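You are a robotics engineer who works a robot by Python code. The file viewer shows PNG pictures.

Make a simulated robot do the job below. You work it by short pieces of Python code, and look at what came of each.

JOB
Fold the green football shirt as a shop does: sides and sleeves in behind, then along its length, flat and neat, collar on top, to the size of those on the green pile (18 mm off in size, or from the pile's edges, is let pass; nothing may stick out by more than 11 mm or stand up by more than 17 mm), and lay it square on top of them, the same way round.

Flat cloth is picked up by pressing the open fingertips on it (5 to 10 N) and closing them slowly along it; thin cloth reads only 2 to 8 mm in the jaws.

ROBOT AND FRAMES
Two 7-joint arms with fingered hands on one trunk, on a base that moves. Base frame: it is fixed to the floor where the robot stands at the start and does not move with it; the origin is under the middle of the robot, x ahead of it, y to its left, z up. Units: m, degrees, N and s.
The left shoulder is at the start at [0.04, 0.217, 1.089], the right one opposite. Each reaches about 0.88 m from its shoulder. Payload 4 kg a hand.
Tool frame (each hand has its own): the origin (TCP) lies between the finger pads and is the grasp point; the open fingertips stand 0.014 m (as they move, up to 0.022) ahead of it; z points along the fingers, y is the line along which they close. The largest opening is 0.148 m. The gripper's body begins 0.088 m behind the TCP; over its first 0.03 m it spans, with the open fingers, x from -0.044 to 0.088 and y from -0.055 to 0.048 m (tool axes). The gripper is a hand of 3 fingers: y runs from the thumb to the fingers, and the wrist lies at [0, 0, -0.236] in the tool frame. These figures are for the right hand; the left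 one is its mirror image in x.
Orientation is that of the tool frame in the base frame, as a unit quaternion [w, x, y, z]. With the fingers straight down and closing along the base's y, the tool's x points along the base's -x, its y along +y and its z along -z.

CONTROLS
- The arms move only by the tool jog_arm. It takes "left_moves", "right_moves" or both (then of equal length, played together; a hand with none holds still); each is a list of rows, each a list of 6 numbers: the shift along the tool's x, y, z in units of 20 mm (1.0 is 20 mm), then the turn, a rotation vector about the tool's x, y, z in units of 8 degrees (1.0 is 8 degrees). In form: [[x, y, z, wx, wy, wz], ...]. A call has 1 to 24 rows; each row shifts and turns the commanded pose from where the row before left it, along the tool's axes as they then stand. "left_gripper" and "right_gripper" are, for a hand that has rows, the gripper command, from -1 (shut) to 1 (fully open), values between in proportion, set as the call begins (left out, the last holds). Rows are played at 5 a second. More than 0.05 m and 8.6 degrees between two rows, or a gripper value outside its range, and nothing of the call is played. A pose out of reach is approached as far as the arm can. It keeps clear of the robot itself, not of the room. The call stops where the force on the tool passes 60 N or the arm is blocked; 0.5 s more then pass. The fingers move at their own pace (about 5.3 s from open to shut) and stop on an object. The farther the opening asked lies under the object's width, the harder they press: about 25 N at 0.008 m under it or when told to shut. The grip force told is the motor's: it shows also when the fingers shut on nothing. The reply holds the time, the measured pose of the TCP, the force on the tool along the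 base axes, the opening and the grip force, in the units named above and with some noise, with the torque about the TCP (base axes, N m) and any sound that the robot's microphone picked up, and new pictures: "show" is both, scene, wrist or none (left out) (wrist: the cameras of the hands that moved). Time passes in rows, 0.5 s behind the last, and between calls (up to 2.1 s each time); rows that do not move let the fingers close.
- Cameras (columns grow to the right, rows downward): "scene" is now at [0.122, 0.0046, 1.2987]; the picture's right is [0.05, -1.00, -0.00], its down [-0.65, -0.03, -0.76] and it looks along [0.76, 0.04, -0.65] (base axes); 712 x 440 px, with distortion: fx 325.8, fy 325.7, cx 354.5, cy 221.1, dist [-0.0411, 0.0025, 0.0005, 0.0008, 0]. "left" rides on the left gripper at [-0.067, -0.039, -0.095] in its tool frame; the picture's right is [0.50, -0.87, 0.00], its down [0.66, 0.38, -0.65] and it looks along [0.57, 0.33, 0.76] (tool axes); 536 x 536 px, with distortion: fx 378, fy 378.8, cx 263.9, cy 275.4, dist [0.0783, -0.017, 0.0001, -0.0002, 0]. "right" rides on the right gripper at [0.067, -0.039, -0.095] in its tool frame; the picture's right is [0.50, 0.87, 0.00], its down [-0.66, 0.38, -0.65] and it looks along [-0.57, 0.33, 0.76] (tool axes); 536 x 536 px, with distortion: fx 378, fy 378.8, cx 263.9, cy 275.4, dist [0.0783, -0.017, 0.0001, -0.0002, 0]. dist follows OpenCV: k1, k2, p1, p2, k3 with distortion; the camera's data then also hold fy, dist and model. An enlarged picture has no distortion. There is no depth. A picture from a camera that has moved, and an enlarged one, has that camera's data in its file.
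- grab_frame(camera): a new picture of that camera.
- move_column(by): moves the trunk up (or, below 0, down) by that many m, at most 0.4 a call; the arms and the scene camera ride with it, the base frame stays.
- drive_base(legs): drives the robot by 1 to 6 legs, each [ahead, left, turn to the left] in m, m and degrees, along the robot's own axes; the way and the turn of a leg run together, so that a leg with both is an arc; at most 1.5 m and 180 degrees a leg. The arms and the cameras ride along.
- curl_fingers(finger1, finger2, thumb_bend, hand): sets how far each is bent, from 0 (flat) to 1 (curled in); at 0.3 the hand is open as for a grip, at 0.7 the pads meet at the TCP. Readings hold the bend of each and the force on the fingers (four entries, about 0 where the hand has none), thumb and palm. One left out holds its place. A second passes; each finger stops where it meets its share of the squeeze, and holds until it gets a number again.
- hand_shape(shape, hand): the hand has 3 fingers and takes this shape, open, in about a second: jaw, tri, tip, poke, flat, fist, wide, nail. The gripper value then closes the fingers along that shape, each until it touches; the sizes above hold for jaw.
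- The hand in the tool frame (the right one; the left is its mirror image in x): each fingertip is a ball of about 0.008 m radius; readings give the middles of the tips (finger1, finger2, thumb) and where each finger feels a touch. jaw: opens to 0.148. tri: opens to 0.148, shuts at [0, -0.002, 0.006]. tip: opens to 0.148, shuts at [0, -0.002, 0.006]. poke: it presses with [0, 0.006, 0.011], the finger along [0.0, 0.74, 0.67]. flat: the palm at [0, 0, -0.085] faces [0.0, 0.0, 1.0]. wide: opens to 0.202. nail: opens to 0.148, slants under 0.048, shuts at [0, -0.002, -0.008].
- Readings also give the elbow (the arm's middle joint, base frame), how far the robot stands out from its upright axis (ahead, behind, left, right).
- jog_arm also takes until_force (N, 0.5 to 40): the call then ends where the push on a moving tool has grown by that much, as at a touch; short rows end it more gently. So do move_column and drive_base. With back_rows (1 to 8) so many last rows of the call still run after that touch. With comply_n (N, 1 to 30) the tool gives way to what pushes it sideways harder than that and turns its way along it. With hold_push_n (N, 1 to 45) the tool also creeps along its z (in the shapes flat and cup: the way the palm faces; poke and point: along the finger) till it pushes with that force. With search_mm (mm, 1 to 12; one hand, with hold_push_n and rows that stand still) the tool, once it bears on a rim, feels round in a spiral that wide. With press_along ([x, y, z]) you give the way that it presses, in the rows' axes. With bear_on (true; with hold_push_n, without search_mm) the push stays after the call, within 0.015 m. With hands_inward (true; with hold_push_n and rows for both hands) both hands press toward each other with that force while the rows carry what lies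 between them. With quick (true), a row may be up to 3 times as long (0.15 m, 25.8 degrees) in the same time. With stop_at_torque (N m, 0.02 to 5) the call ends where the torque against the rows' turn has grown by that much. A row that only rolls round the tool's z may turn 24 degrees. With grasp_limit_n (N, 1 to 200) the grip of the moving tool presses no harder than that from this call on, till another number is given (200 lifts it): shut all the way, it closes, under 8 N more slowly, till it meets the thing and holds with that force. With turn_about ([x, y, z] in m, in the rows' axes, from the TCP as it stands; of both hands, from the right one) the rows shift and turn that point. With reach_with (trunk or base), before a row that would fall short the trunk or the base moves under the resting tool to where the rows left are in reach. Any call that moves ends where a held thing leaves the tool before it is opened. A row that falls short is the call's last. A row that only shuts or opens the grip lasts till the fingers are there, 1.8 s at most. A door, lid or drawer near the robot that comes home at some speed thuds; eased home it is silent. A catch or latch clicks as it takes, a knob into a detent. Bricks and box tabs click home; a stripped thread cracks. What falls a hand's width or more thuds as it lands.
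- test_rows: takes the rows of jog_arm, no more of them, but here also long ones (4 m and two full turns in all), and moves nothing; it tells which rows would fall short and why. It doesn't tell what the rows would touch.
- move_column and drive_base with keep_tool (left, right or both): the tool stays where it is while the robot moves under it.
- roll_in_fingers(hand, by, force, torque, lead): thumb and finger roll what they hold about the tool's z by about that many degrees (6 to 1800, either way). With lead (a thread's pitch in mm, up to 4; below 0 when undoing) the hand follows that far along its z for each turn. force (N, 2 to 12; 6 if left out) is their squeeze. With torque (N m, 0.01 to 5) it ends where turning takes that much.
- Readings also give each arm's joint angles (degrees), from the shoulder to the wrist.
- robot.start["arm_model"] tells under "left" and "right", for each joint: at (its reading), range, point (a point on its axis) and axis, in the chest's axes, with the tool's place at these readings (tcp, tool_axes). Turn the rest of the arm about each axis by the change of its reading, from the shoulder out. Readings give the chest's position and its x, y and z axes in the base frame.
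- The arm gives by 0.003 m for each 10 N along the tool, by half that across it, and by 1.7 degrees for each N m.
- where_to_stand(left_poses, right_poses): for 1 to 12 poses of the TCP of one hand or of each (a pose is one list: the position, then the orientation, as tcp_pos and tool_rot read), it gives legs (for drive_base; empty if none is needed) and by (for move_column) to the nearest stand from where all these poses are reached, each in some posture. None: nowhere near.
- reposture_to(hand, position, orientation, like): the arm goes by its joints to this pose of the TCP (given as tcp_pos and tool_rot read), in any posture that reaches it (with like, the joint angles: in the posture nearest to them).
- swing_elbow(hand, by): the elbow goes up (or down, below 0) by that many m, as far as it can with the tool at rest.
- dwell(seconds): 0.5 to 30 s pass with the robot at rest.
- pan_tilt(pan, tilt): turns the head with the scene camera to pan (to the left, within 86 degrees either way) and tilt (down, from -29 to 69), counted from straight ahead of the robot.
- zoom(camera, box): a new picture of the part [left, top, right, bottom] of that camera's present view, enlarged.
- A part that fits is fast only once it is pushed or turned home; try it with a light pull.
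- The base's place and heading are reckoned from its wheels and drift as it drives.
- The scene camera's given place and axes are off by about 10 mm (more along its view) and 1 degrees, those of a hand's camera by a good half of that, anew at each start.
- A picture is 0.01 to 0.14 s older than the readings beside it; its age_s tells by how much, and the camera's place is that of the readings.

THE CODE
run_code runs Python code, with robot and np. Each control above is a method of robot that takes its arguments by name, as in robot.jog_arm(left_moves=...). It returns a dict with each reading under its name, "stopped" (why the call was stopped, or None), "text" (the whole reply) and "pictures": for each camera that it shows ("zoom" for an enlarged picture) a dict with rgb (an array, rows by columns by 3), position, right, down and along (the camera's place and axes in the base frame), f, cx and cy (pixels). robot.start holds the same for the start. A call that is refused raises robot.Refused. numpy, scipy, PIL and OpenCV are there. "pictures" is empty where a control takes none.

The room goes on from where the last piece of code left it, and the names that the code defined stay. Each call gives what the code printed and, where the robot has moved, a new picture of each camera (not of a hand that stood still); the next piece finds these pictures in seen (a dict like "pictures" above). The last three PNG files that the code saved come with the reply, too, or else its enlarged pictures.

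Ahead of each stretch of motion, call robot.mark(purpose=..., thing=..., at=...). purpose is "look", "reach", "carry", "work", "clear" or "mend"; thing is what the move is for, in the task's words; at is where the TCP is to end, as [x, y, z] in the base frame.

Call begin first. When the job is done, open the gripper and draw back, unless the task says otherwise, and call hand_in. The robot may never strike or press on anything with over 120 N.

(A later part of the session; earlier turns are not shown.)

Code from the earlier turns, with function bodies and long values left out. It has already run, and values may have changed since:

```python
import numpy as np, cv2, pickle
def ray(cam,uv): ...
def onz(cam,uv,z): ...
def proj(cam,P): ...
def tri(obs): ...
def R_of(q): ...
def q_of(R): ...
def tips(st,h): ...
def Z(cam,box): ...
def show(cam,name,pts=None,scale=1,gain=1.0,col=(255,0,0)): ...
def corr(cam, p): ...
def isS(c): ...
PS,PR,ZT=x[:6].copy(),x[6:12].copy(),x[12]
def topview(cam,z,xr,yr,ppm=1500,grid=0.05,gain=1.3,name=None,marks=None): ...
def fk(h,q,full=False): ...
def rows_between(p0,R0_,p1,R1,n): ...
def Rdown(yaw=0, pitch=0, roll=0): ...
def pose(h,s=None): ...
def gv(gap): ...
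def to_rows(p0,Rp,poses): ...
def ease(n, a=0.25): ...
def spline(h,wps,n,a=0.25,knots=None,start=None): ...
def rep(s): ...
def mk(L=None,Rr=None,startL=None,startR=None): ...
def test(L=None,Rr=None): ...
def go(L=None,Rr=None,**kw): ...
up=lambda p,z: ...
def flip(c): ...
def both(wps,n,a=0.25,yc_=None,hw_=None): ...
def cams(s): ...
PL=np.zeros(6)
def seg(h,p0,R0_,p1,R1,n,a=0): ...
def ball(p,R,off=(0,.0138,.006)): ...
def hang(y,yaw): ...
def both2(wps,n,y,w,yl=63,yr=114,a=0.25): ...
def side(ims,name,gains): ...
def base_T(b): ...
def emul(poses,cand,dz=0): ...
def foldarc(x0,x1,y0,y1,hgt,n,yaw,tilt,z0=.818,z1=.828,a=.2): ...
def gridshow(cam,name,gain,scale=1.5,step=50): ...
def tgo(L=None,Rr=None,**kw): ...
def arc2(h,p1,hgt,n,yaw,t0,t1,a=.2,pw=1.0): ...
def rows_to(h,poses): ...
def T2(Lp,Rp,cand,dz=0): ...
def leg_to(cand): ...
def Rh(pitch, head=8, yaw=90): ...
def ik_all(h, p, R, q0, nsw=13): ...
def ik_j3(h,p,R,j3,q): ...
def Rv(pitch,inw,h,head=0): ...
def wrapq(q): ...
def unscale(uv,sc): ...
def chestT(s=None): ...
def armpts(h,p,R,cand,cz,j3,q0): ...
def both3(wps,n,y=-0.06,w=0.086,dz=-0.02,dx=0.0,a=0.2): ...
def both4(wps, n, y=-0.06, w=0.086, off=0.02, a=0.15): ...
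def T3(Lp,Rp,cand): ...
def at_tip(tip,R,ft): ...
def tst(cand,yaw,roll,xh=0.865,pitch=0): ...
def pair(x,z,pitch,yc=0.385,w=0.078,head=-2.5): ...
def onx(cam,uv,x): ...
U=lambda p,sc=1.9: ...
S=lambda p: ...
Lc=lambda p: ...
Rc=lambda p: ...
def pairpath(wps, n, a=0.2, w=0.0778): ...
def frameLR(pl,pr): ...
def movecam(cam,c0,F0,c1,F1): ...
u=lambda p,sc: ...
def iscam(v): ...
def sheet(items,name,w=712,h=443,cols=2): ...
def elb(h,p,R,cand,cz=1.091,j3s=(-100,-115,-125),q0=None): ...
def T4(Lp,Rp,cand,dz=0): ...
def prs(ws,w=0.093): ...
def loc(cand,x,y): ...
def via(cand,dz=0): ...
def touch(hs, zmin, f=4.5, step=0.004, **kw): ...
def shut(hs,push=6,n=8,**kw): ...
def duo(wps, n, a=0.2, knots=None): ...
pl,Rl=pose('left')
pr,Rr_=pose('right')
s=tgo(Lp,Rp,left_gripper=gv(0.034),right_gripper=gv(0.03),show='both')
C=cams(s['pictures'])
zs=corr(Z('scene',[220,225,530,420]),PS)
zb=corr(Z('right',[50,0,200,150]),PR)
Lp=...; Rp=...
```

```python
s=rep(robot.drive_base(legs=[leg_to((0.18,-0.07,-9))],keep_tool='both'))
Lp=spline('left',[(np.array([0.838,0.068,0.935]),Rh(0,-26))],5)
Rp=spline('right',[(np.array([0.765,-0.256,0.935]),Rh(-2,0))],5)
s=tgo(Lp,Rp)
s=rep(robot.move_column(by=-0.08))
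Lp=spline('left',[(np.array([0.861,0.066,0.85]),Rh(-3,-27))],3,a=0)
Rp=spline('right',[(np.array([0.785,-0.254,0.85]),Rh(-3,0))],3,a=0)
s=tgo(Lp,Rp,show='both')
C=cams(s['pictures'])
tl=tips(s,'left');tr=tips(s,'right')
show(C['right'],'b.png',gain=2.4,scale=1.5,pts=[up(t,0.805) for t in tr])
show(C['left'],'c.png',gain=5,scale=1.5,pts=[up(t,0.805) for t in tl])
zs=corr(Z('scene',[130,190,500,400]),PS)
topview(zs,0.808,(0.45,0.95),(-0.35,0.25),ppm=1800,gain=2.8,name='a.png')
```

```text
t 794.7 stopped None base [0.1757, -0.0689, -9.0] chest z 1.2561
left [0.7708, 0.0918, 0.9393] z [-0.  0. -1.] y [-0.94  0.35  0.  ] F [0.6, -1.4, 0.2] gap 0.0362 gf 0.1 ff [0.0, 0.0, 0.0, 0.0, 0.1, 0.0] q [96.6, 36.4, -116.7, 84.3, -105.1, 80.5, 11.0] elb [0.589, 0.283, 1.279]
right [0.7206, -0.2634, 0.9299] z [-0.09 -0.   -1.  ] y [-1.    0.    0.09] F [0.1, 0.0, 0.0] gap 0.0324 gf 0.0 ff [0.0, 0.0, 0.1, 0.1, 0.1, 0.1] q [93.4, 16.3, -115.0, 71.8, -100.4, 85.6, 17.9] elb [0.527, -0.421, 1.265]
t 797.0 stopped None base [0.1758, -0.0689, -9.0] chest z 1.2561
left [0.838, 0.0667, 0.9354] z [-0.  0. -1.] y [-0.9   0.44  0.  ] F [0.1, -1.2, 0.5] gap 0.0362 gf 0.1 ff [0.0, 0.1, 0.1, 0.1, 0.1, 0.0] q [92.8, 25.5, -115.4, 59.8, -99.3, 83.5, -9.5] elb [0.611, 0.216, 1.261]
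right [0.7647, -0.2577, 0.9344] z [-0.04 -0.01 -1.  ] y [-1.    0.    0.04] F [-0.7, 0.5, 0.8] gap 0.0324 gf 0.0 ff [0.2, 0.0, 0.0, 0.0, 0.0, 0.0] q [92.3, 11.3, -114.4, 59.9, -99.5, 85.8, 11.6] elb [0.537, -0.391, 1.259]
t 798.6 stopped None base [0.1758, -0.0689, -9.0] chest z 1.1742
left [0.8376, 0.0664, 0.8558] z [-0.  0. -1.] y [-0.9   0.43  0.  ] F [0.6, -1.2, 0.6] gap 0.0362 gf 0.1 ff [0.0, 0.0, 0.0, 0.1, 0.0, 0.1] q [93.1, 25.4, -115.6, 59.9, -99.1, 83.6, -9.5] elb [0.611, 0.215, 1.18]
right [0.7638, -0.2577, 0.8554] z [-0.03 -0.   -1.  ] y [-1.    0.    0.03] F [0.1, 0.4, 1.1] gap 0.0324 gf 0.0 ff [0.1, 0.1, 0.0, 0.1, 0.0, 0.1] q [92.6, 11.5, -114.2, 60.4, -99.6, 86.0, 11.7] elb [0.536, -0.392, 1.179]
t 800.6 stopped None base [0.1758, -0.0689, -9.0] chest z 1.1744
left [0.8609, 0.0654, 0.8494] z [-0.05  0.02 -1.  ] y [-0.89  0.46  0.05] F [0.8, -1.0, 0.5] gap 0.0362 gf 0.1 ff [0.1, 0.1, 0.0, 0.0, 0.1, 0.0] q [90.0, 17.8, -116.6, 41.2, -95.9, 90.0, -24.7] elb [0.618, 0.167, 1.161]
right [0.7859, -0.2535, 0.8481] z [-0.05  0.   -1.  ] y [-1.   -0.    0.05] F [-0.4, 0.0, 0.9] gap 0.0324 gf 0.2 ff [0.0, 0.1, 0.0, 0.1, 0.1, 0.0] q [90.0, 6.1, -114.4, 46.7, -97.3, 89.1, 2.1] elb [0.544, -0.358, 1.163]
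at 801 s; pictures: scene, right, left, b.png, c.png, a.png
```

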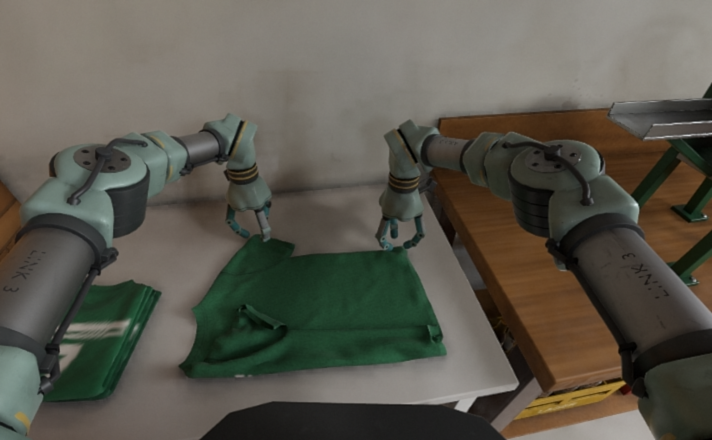

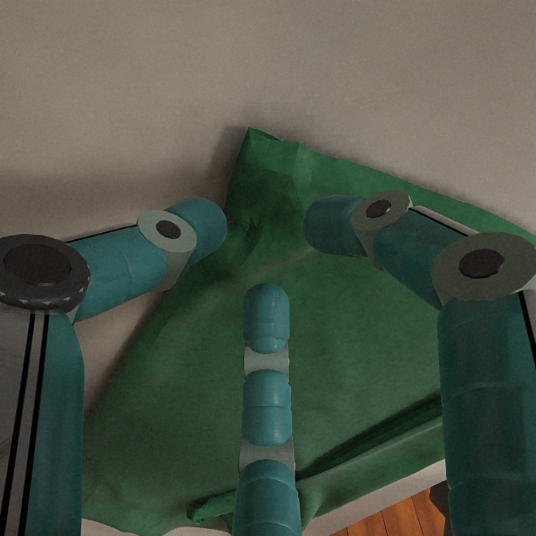

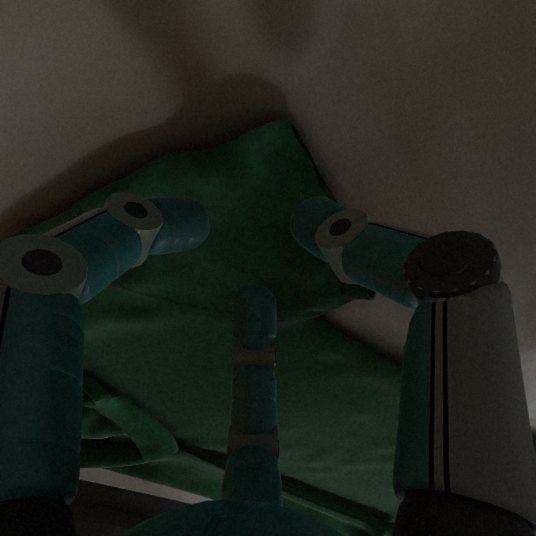

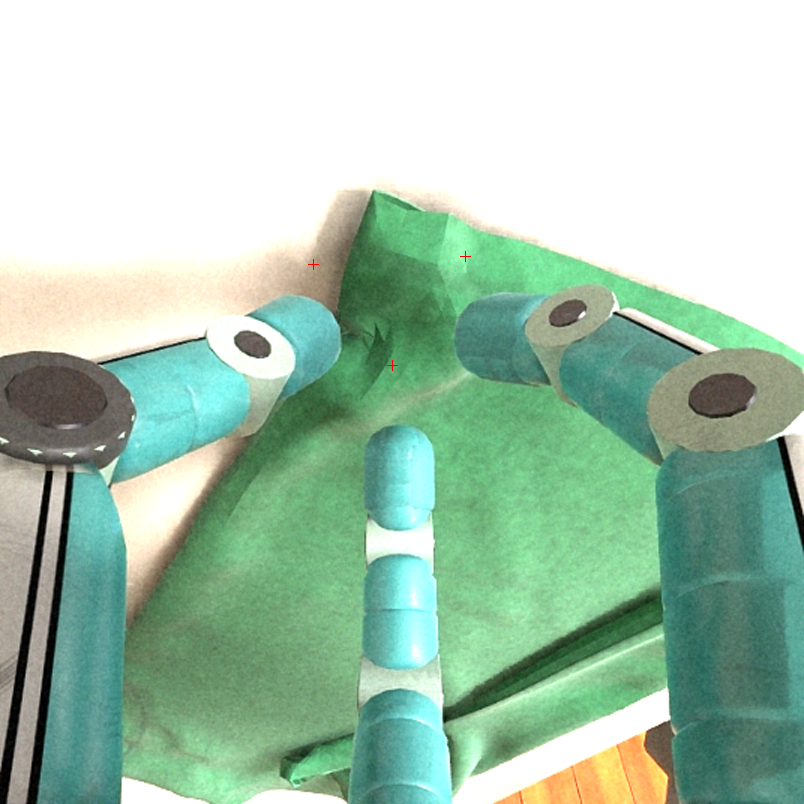

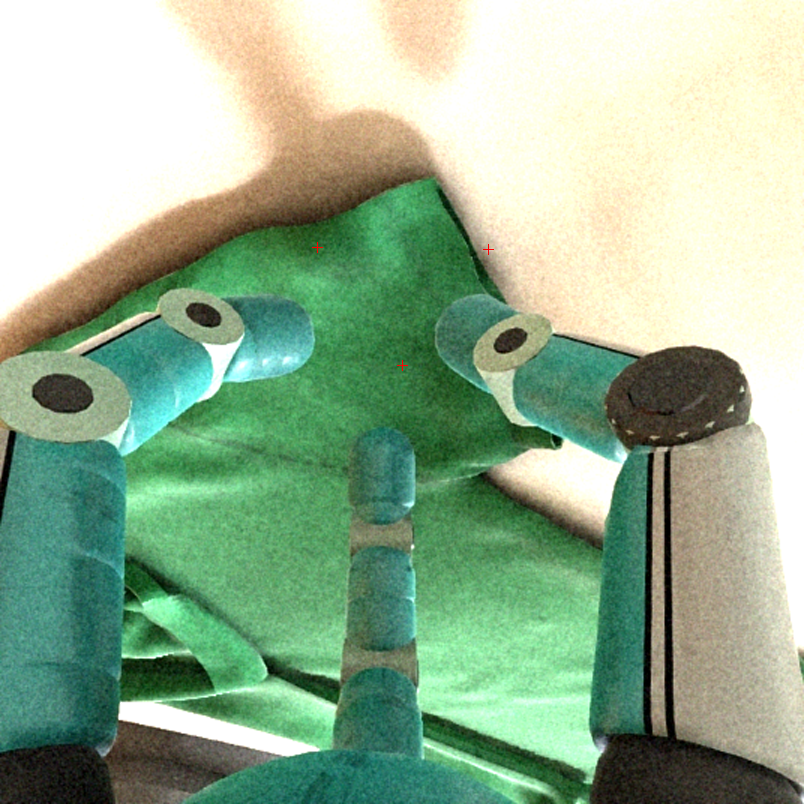

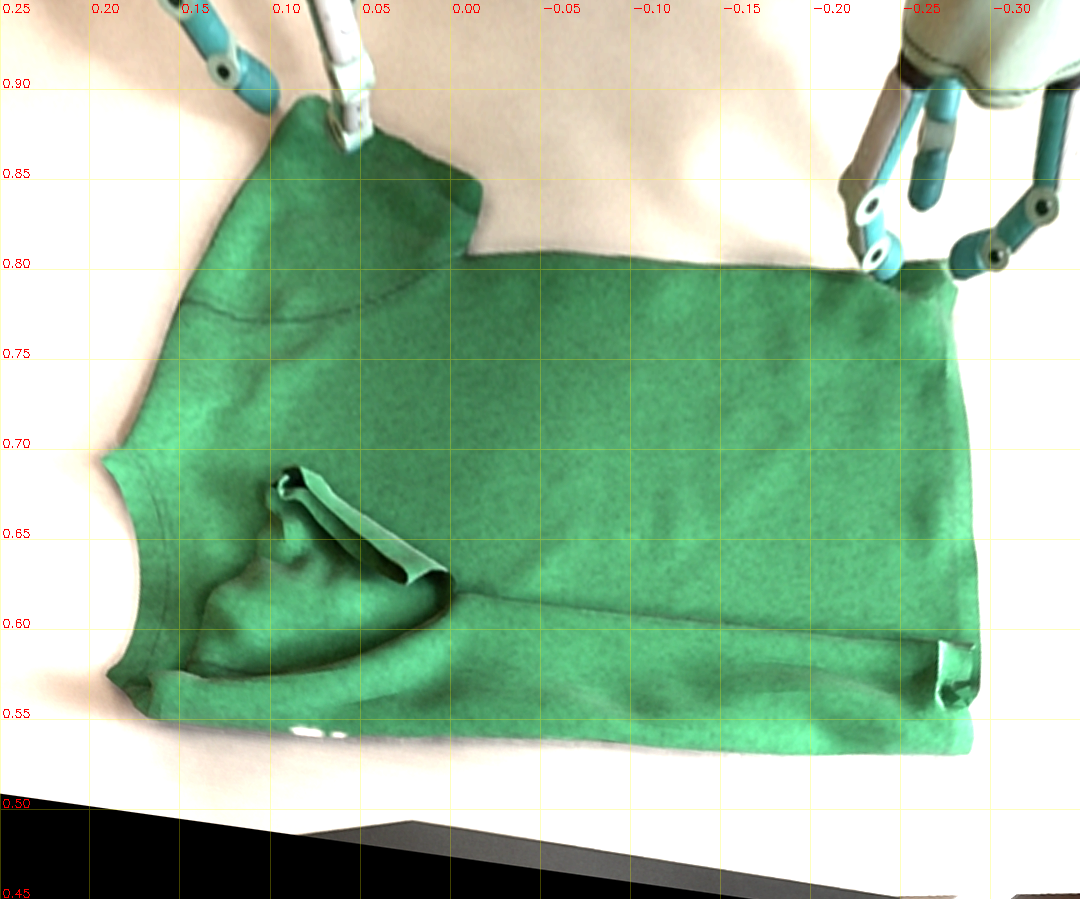

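```python
s=tgo(spline('left',[(np.array([0.864,0.064,0.828]),Rh(-3,-27))],3,a=0),spline('right',[(np.array([0.786,-0.255,0.828]),Rh(-3,0))],3,a=0))
s=touch(['left','right'],0.808,f=4.5)
print(tips(s,'left'),tips(s,'right'))
s=shut(['left','right'],push=6,n=8)
robot.mark(purpose='work',thing='fold the far side and sleeve of the green shirt in behind',at=[0.615,0.07,0.835])
pl,Rl=pose('left');pr,Rr_=pose('right')
Lp=spline('left',[(pl+[-0.006,0,0.02],Rl),(np.array([0.835,0.064,0.858]),Rh(3,-22))],5)
Rp=spline('right',[(pr+[-0.003,0,0.015],Rr_),(np.array([0.775,-0.256,0.845]),Rh(2,0))],5)
s=tgo(Lp,Rp,show='both')
```

```text
t 801.9 stopped None base [0.1758, -0.0689, -9.0] chest z 1.1744
left [0.8647, 0.0643, 0.8278] z [-0.05  0.02 -1.  ] y [-0.89  0.45  0.05] F [0.4, -0.9, 1.0] gap 0.0362 gf 0.0 ff [0.0, 0.1, 0.0, 0.1, 0.0, 0.0] q [86.9, 15.5, -116.2, 35.2, -95.3, 89.3, -27.1] elb [0.617, 0.153, 1.142]
right [0.786, -0.2552, 0.8283] z [-0.05  0.   -1.  ] y [-1.   -0.    0.05] F [0.0, 0.1, 0.9] gap 0.0324 gf 0.1 ff [0.0, 0.1, 0.0, 0.1, 0.0, 0.0] q [87.9, 5.5, -114.5, 44.8, -97.5, 87.6, 1.7] elb [0.544, -0.355, 1.149]
t 803.8 stopped stopped in row 6 (right hand): the force on the tool changed by as much as was asked; the commanded pose now lies on the row's line, as far along as the tool got base [0.1758, -0.0689, -9.0] chest z 1.1744
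left [0.8655, 0.0638, 0.8139] z [-0.05  0.02 -1.  ] y [-0.89  0.45  0.05] F [0.3, -0.7, 3.6] gap 0.027 gf 2.4 ff [0.0, 0.1, 0.0, 0.0, 0.3, 0.0] q [84.9, 14.2, -115.9, 31.8, -95.0, 88.7, -28.5] elb [0.616, 0.144, 1.13]
right [0.7869, -0.2549, 0.8142] z [-0.05  0.   -1.  ] y [-1.   -0.    0.05] F [0.0, 0.3, 3.2] gap 0.0246 gf 3.3 ff [0.0, 0.0, 0.0, 0.0, 0.6, 0.0] q [86.1, 4.6, -114.5, 42.4, -97.5, 86.7, 0.8] elb [0.544, -0.349, 1.138]
[[0.8642 0.0817 0.8107]
 [0.8494 0.054  0.8108]
 [0.8816 0.0549 0.8092]] [[ 0.7783 -0.2676  0.8098]
 [ 0.7782 -0.2412  0.8105]
 [ 0.8032 -0.2548  0.8089]]
t 806.8 stopped None base [0.1758, -0.0689, -9.0] chest z 1.1745
left [0.8653, 0.0643, 0.812] z [-0.05  0.02 -1.  ] y [-0.89  0.45  0.05] F [1.4, -1.7, 5.9] gap 0.0181 gf 24.4 ff [0.0, 0.0, 0.0, 0.0, 0.1, 0.0] q [84.6, 14.1, -115.8, 31.4, -94.9, 88.4, -28.7] elb [0.616, 0.144, 1.128]
right [0.7862, -0.2552, 0.8123] z [-0.05  0.01 -1.  ] y [-1.   -0.    0.05] F [-0.4, 1.1, 5.9] gap 0.0192 gf 24.8 ff [0.1, 0.0, 0.0, 0.0, 0.0, 0.0] q [85.8, 4.4, -114.5, 41.8, -97.5, 86.7, 0.6] elb [0.544, -0.348, 1.136]
t 809.0 stopped None base [0.1758, -0.0689, -9.0] chest z 1.1744
left [0.8328, 0.0642, 0.8562] z [ 0.05 -0.02 -1.  ] y [-0.93  0.37 -0.05] F [0.4, -1.7, -0.3] gap 0.0173 gf 24.6 ff [0.0, 0.0, 0.0, 0.0, 0.0, 0.0] q [93.6, 28.2, -114.9, 66.5, -101.2, 79.5, 0.3] elb [0.607, 0.233, 1.184]
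right [0.7739, -0.2558, 0.8431] z [ 0.03 -0.   -1.  ] y [-1.   -0.   -0.03] F [0.7, 0.4, 0.3] gap 0.0184 gf 25.1 ff [0.0, 0.0, 0.1, 0.0, 0.0, 0.0] q [91.4, 12.1, -113.9, 62.0, -101.8, 80.8, 15.7] elb [0.535, -0.395, 1.172]
at 809 s; pictures: scene, right, left
```

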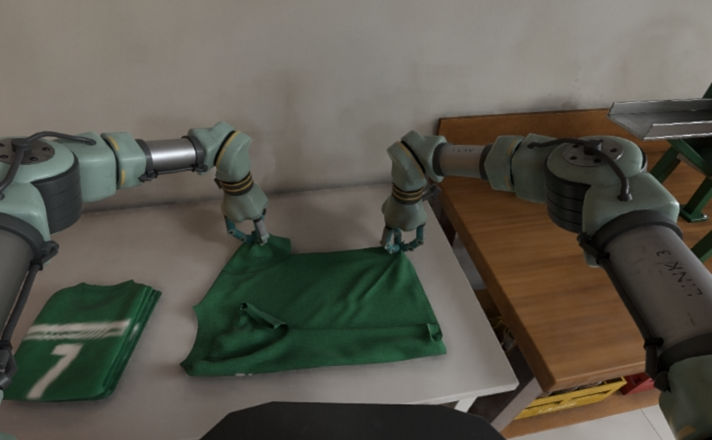

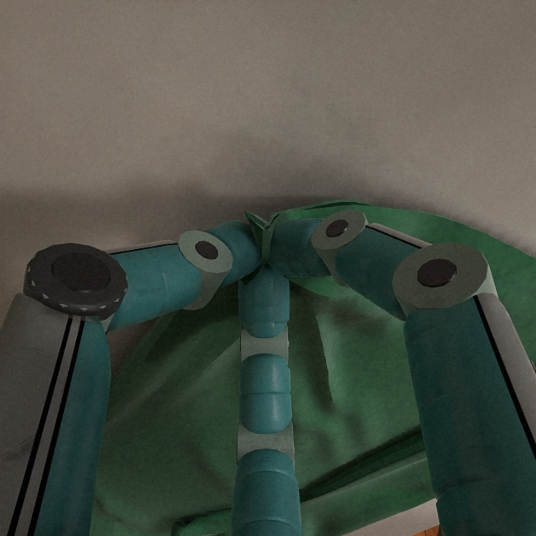

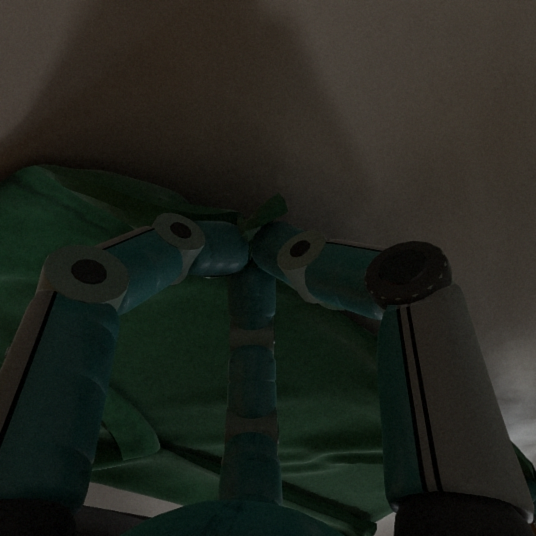

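```python
print(s['left_fingertips'],s['right_fingertips'],s['left_bend'],s['right_bend'])
Lp=spline('left',[(np.array([0.785,0.064,0.868]),Rh(8,-12)),(np.array([0.725,0.064,0.87]),Rh(14,3)),(np.array([0.67,0.064,0.862]),Rh(19,16)),(np.array([0.632,0.064,0.845]),Rh(23,24))],14)
Rp=spline('right',[(np.array([0.752,-0.257,0.85]),Rh(8,0)),(np.array([0.725,-0.258,0.851]),Rh(14,0)),(np.array([0.70,-0.258,0.843]),Rh(19,0)),(np.array([0.684,-0.258,0.832]),Rh(23,0))],14)
s=tgo(Lp,Rp,show='both')
C=cams(s['pictures'])
zs=corr(Z('scene',[150,210,480,400]),PS)
show(zs,'a.png',gain=2.8,scale=1.6)
topview(zs,0.808,(0.48,0.82),(-0.35,0.25),ppm=1900,gain=2.8,name='b.png')
```

```text
[[-0.0084, 0.0053, 0.0013], [0.0084, 0.0046, 0.0016], [-0.0004, -0.0086, 0.0027]] [[0.008, 0.0044, 0.0024], [-0.0086, 0.0039, 0.0013], [-0.0001, -0.0085, 0.0026]] [0.71, 0.71, 0.67] [0.71, 0.71, 0.66]
t 813.2 stopped None base [0.1758, -0.0689, -9.0] chest z 1.1757
left [0.633, 0.0645, 0.8435] z [ 0.36  0.16 -0.92] y [-0.84 -0.37 -0.39] F [0.1, -1.1, -0.5] gap 0.0167 gf 24.8 ff [0.1, 0.1, 0.1, 0.0, 0.1, 0.1] q [93.8, 35.0, -121.1, 130.9, -155.4, 99.5, 105.8] elb [0.593, 0.275, 1.182]
right [0.6836, -0.2578, 0.8316] z [ 0.39 -0.01 -0.92] y [-0.92  0.01 -0.39] F [3.0, 0.3, 2.5] gap 0.0175 gf 25.1 ff [0.0, 0.0, 0.0, 0.0, 0.1, 0.0] q [92.6, 27.7, -118.5, 110.6, -144.1, 71.3, 68.2] elb [0.493, -0.487, 1.177]
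at 813 s; pictures: scene, right, left, a.png, b.png
```

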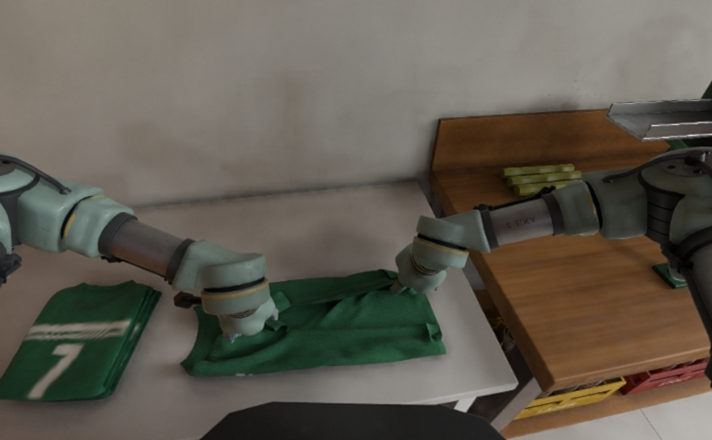

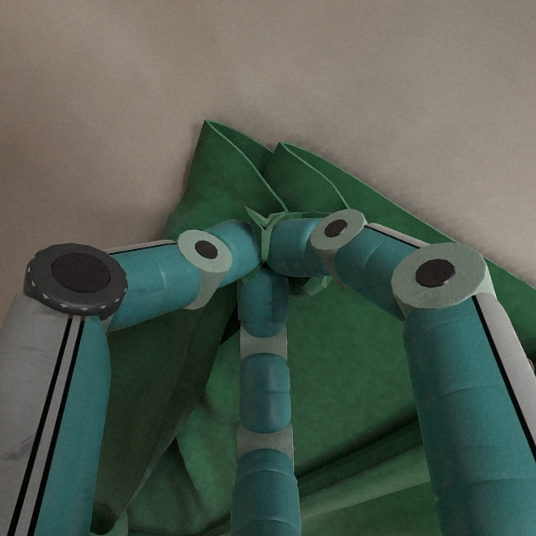

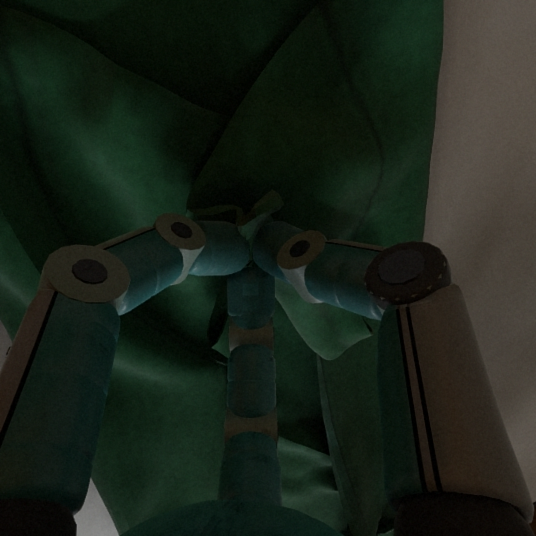

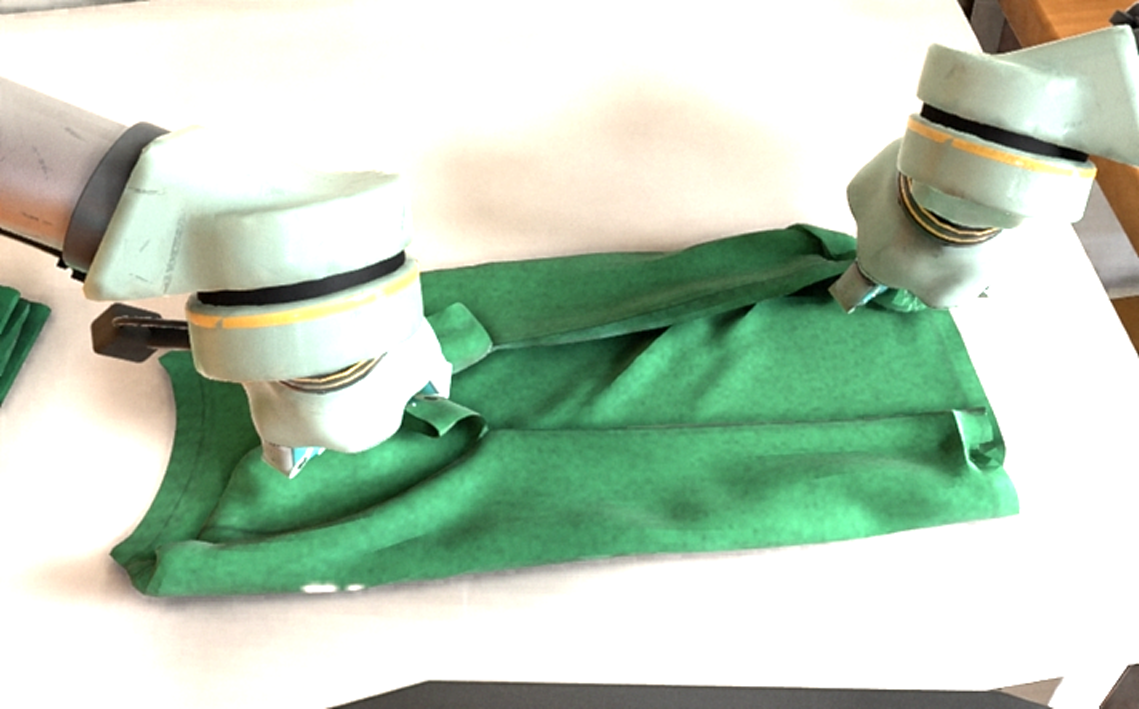

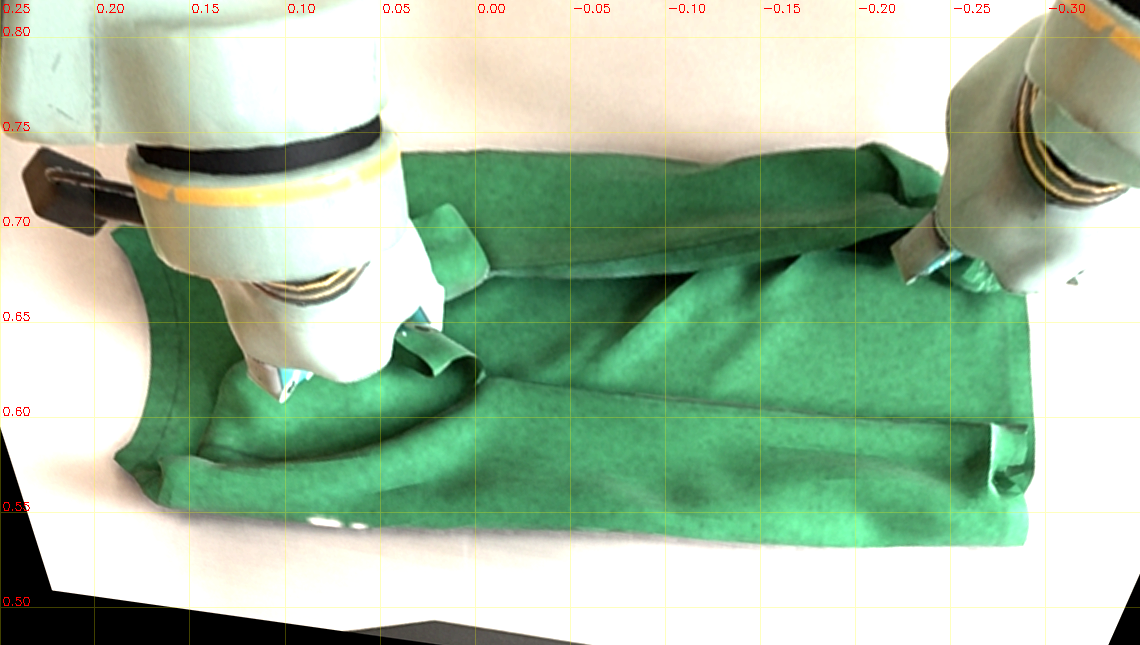

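```python
print('hem outer',onz(C['right'],(207,121),0.81),'inner',onz(C['right'],(279,144),0.81),'side',onz(C['right'],(185,180),0.81),onz(C['right'],(168,215),0.81))
print('left cam fold',[onz(C['left'],uv,0.81).round(3) for uv in [(443,2),(437,90),(425,200),(423,235)]])
topview(C['left'],0.81,(0.50,0.80),(-0.2,0.2),ppm=2600,gain=5,name='c.png')
topview(C['right'],0.81,(0.50,0.80),(-0.32,0.08),ppm=2600,gain=2.6,name='b.png')
```

```text
hem outer [[ 0.7291 -0.2786  0.81  ]] inner [[ 0.7039 -0.2869  0.81  ]] side [[ 0.7278 -0.2549  0.81  ]] [[ 0.7283 -0.2371  0.81  ]]
left cam fold [array([[0.723, 0.126, 0.81 ]]), array([[0.724, 0.098, 0.81 ]]), array([[0.724, 0.053, 0.81 ]]), array([[0.725, 0.035, 0.81 ]])]
at 813 s; pictures: c.png, b.png
```

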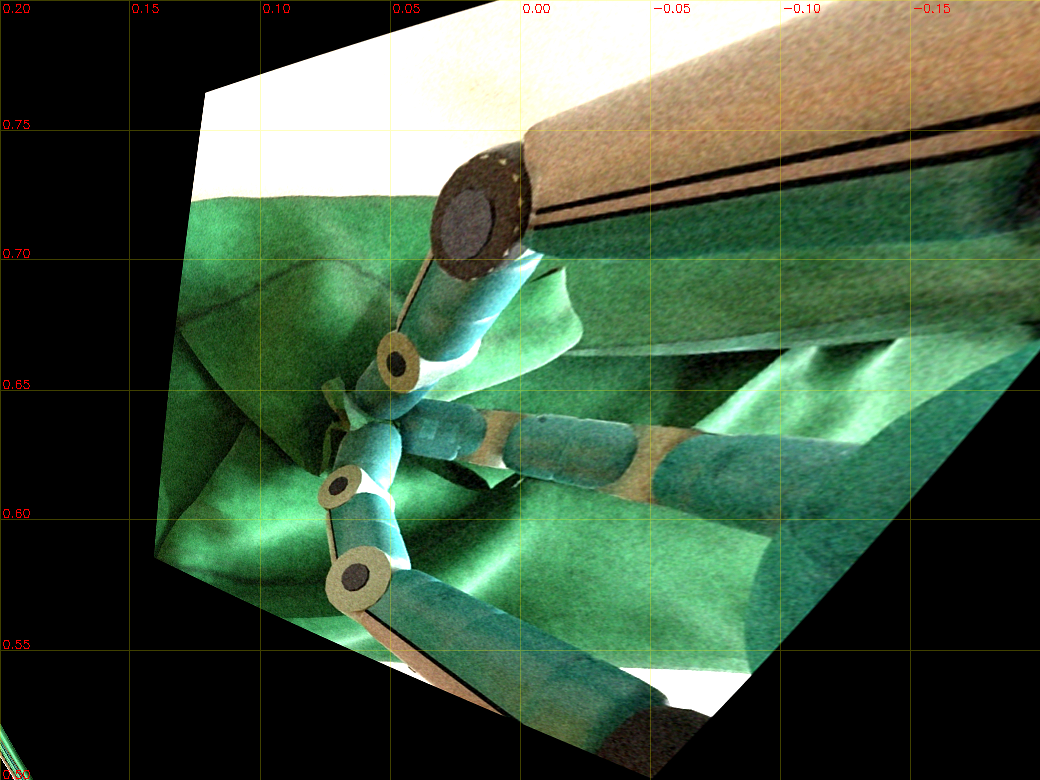

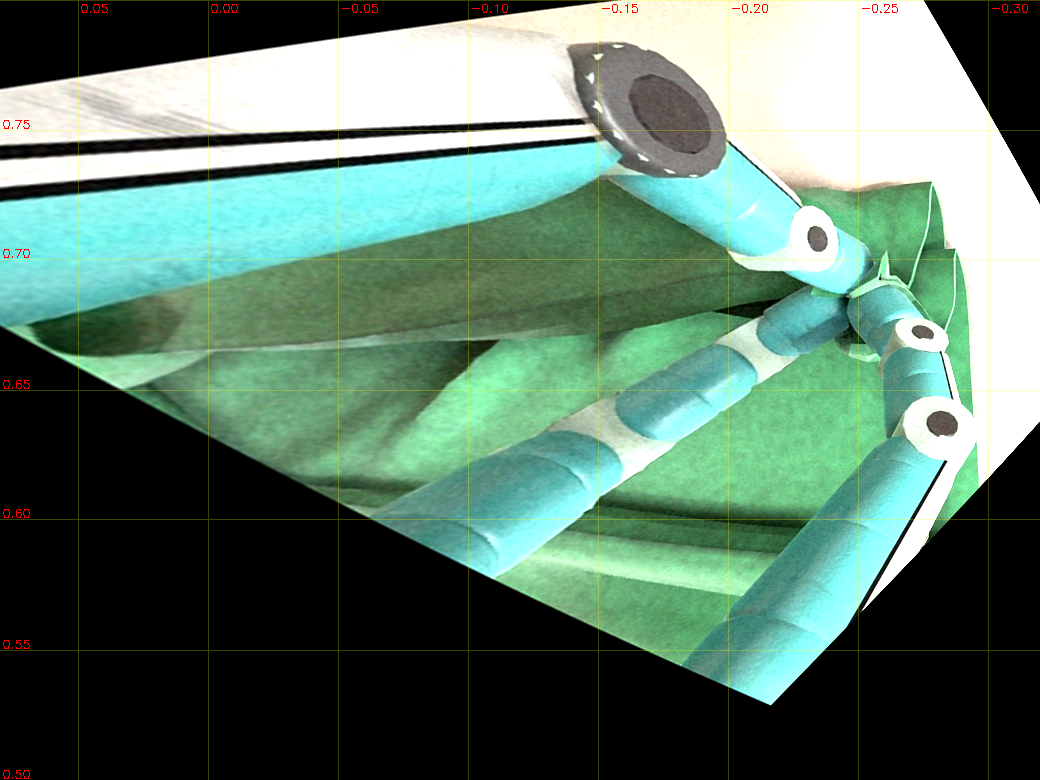

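```python
s=tgo(spline('left',[(np.array([0.638,0.066,0.836]),Rh(26,24))],3,a=0),spline('right',[(np.array([0.677,-0.26,0.83]),Rh(26,0))],3,a=0))
pl,Rl=pose('left');pr,Rr_=pose('right')
robot.mark(purpose='clear',thing='far side of the green shirt',at=[0.67,0.0,0.97])
Lp=[(pl,Rl)]*3+spline('left',[(pl+[-0.012,-0.004,0.025],Rl),(np.array([0.68,0.05,0.99]),Rh(8,-15))],12,a=0.3)
Rp=[(pr,Rr_)]*3+spline('right',[(pr+[-0.012,0,0.025],Rr_),(np.array([0.63,-0.30,0.96]),Rh(8,-20))],12,a=0.3)
s=tgo(Lp,Rp,left_gripper=gv(0.036),right_gripper=gv(0.036),show='both')
C=cams(s['pictures'])
zs=corr(Z('scene',[150,210,480,400]),PS)
show(zs,'a.png',gain=2.8,scale=1.6)
topview(zs,0.808,(0.48,0.82),(-0.35,0.25),ppm=1900,gain=2.8,name='b.png')
```

```text
t 814.3 stopped None base [0.1758, -0.0689, -9.0] chest z 1.1757
left [0.6382, 0.0663, 0.8359] z [ 0.4   0.18 -0.9 ] y [-0.82 -0.36 -0.44] F [-0.8, -1.2, -0.4] gap 0.0167 gf 25.4 ff [0.1, 0.0, 0.1, 0.0, 0.1, 0.0] q [93.1, 33.4, -123.2, 130.6, -160.0, 101.3, 107.5] elb [0.596, 0.266, 1.177]
right [0.6773, -0.2599, 0.83] z [ 0.44  0.01 -0.9 ] y [-0.9   0.   -0.44] F [3.1, 0.1, 2.3] gap 0.0175 gf 24.9 ff [0.1, 0.0, 0.1, 0.0, 0.0, 0.0] q [91.7, 29.3, -118.9, 113.9, -150.1, 71.8, 71.6] elb [0.488, -0.495, 1.172]
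t 818.5 stopped None base [0.1758, -0.0689, -9.0] chest z 1.1756
left [0.6796, 0.0496, 0.9897] z [ 0.13 -0.04 -0.99] y [-0.96  0.26 -0.14] F [0.0, -1.3, 0.1] gap 0.0354 gf 0.0 ff [0.0, 0.1, 0.1, 0.1, 0.0, 0.0] q [113.1, 42.5, -112.0, 115.5, -110.3, 87.7, 38.5] elb [0.554, 0.319, 1.279]
right [0.6296, -0.2999, 0.96] z [ 0.13 -0.05 -0.99] y [-0.93  0.34 -0.14] F [1.6, 0.6, 1.0] gap 0.0359 gf 0.1 ff [0.1, 0.0, 0.0, 0.0, 0.0, 0.0] q [108.3, 34.9, -111.3, 113.7, -114.8, 88.1, 62.1] elb [0.455, -0.521, 1.265]
at 819 s; pictures: scene, right, left, a.png, b.png
```

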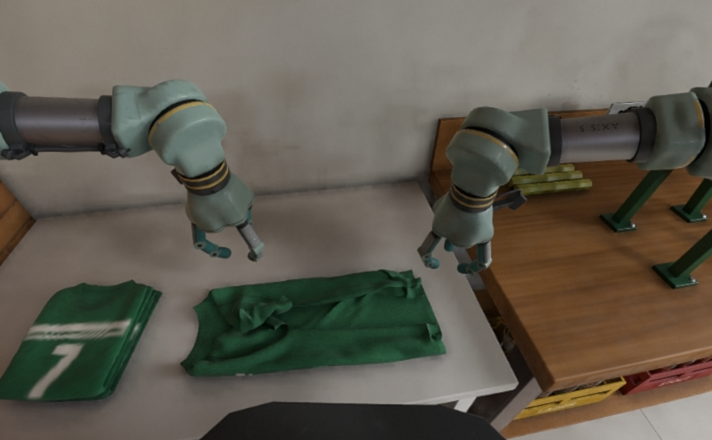

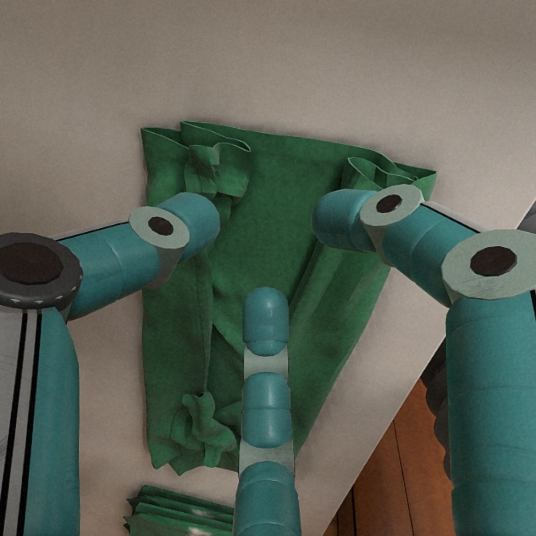

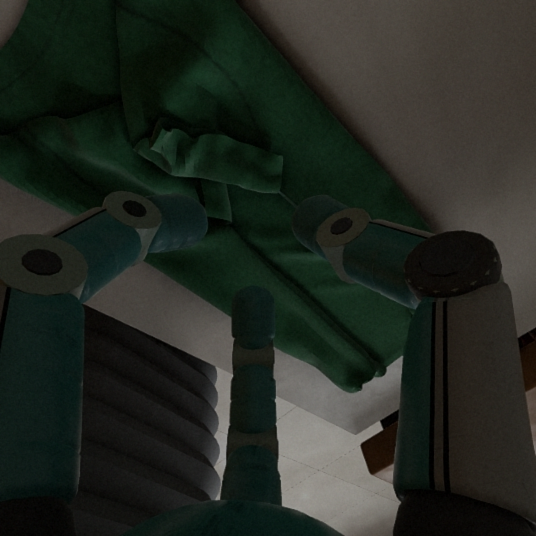

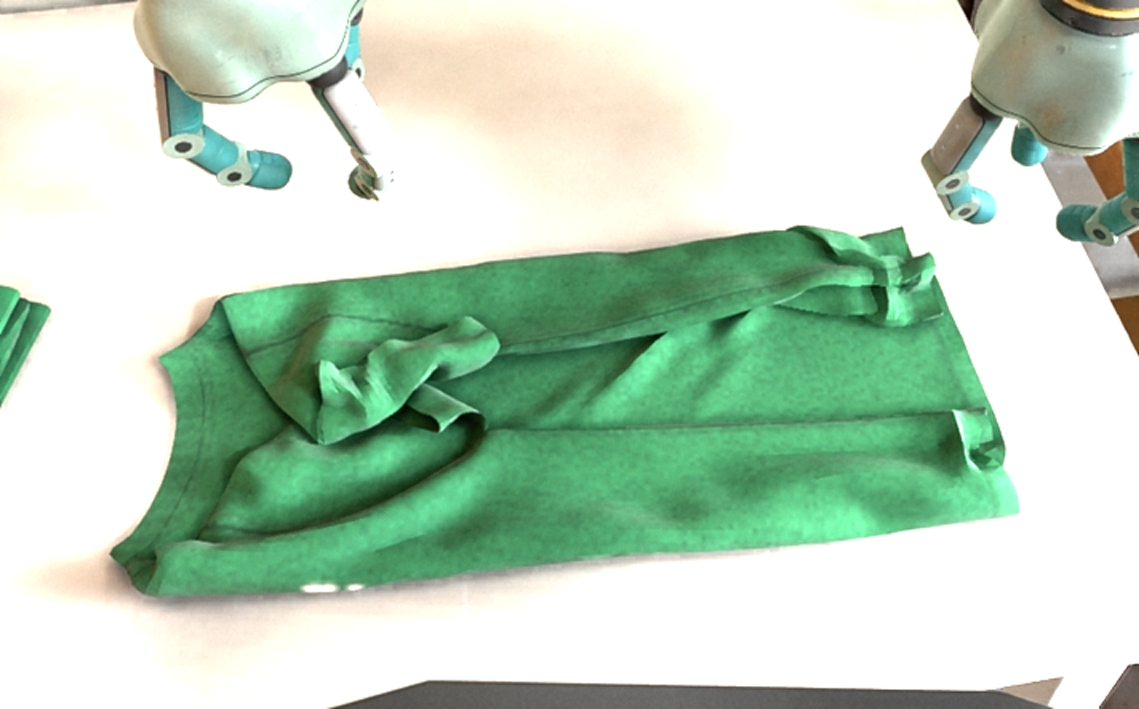

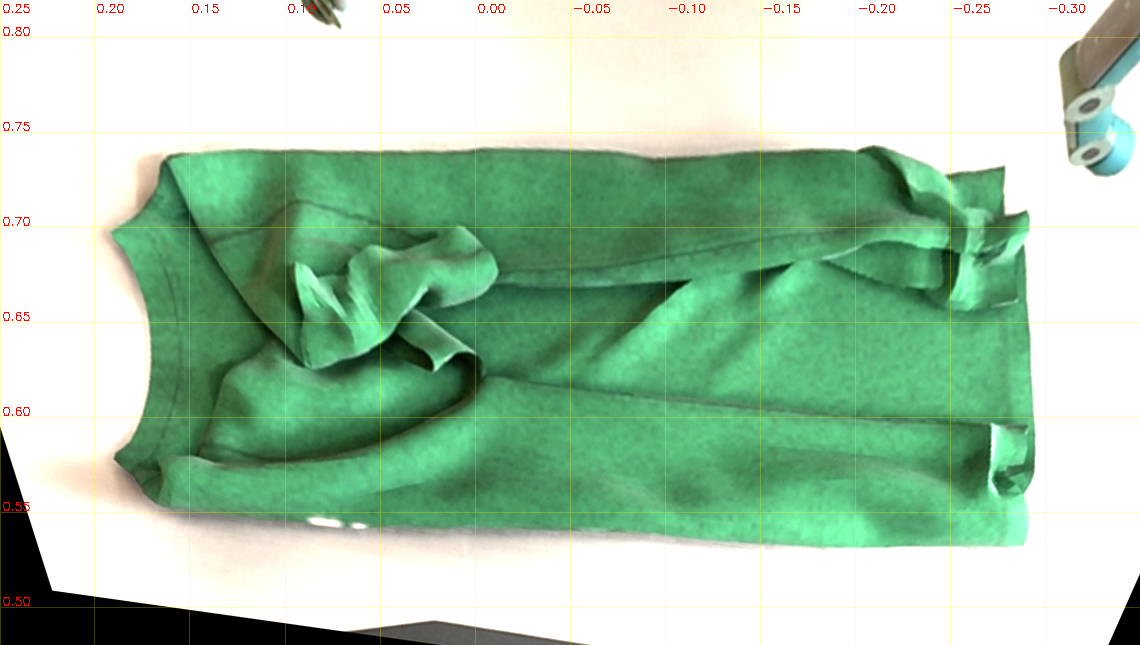

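```python
za=corr(Z('scene',[215,285,315,350]),PS);show(za,'a.png',gain=3.2,scale=1.5)
zb=corr(Z('left',[110,90,310,250]),PL);show(zb,'b.png',gain=5.5,scale=1.6)
zc_=corr(Z('right',[120,90,300,240]),PR);show(zc_,'c.png',gain=2.8,scale=1.6)
```

```text
at 819 s; pictures: a.png, b.png, c.png
```

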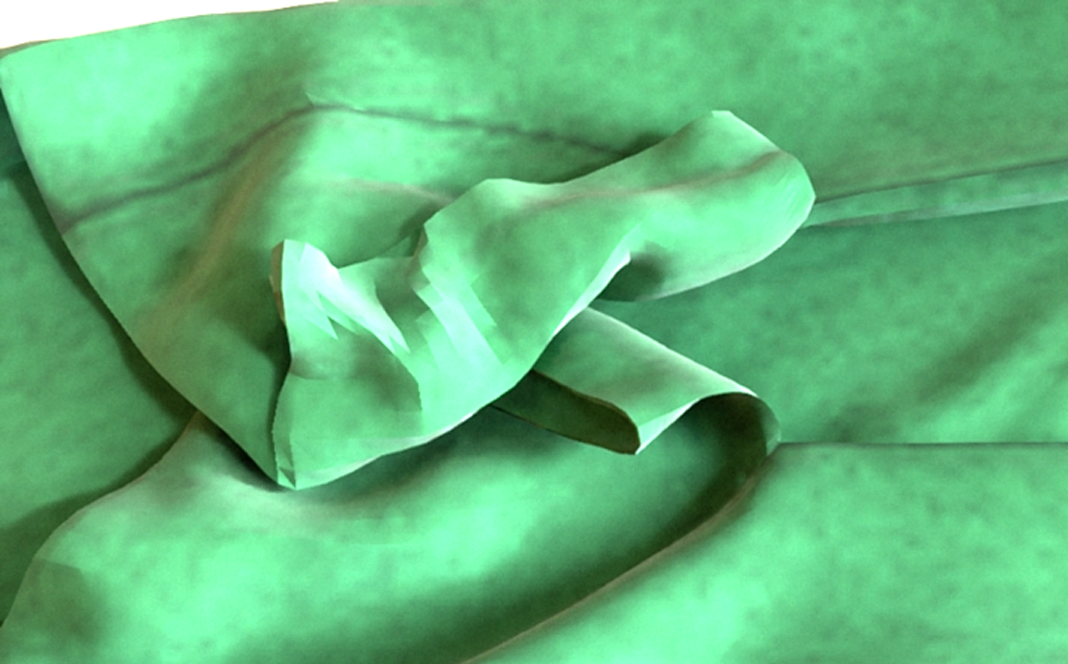

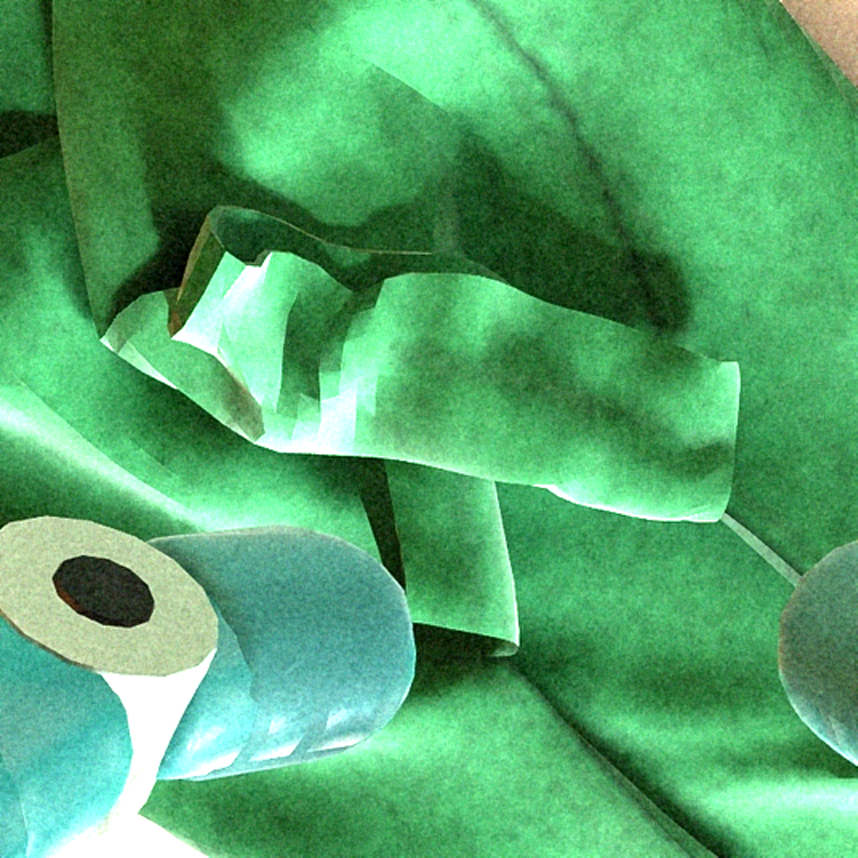

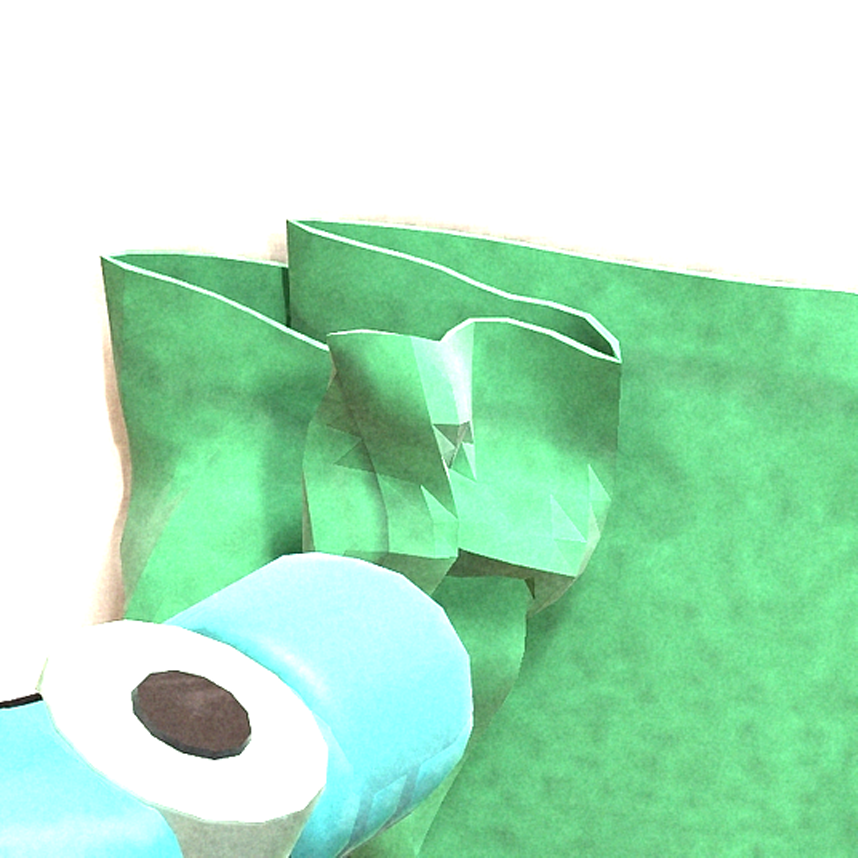

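```python
za=corr(Z('scene',[200,130,440,290]),PS)
fl=corr(robot.grab_frame(camera='left')['pictures']['left'],PL)
fr=corr(robot.grab_frame(camera='right')['pictures']['right'],PR)
print(za['rgb'].shape)
show(za,'a.png',scale=1.5,gain=3.0)
show(fl,'b.png',scale=1.6,gain=5)
show(fr,'c.png',scale=1.6,gain=2.4)
```

```text
(443, 712, 3)
at 819 s; pictures: a.png, b.png, c.png
```

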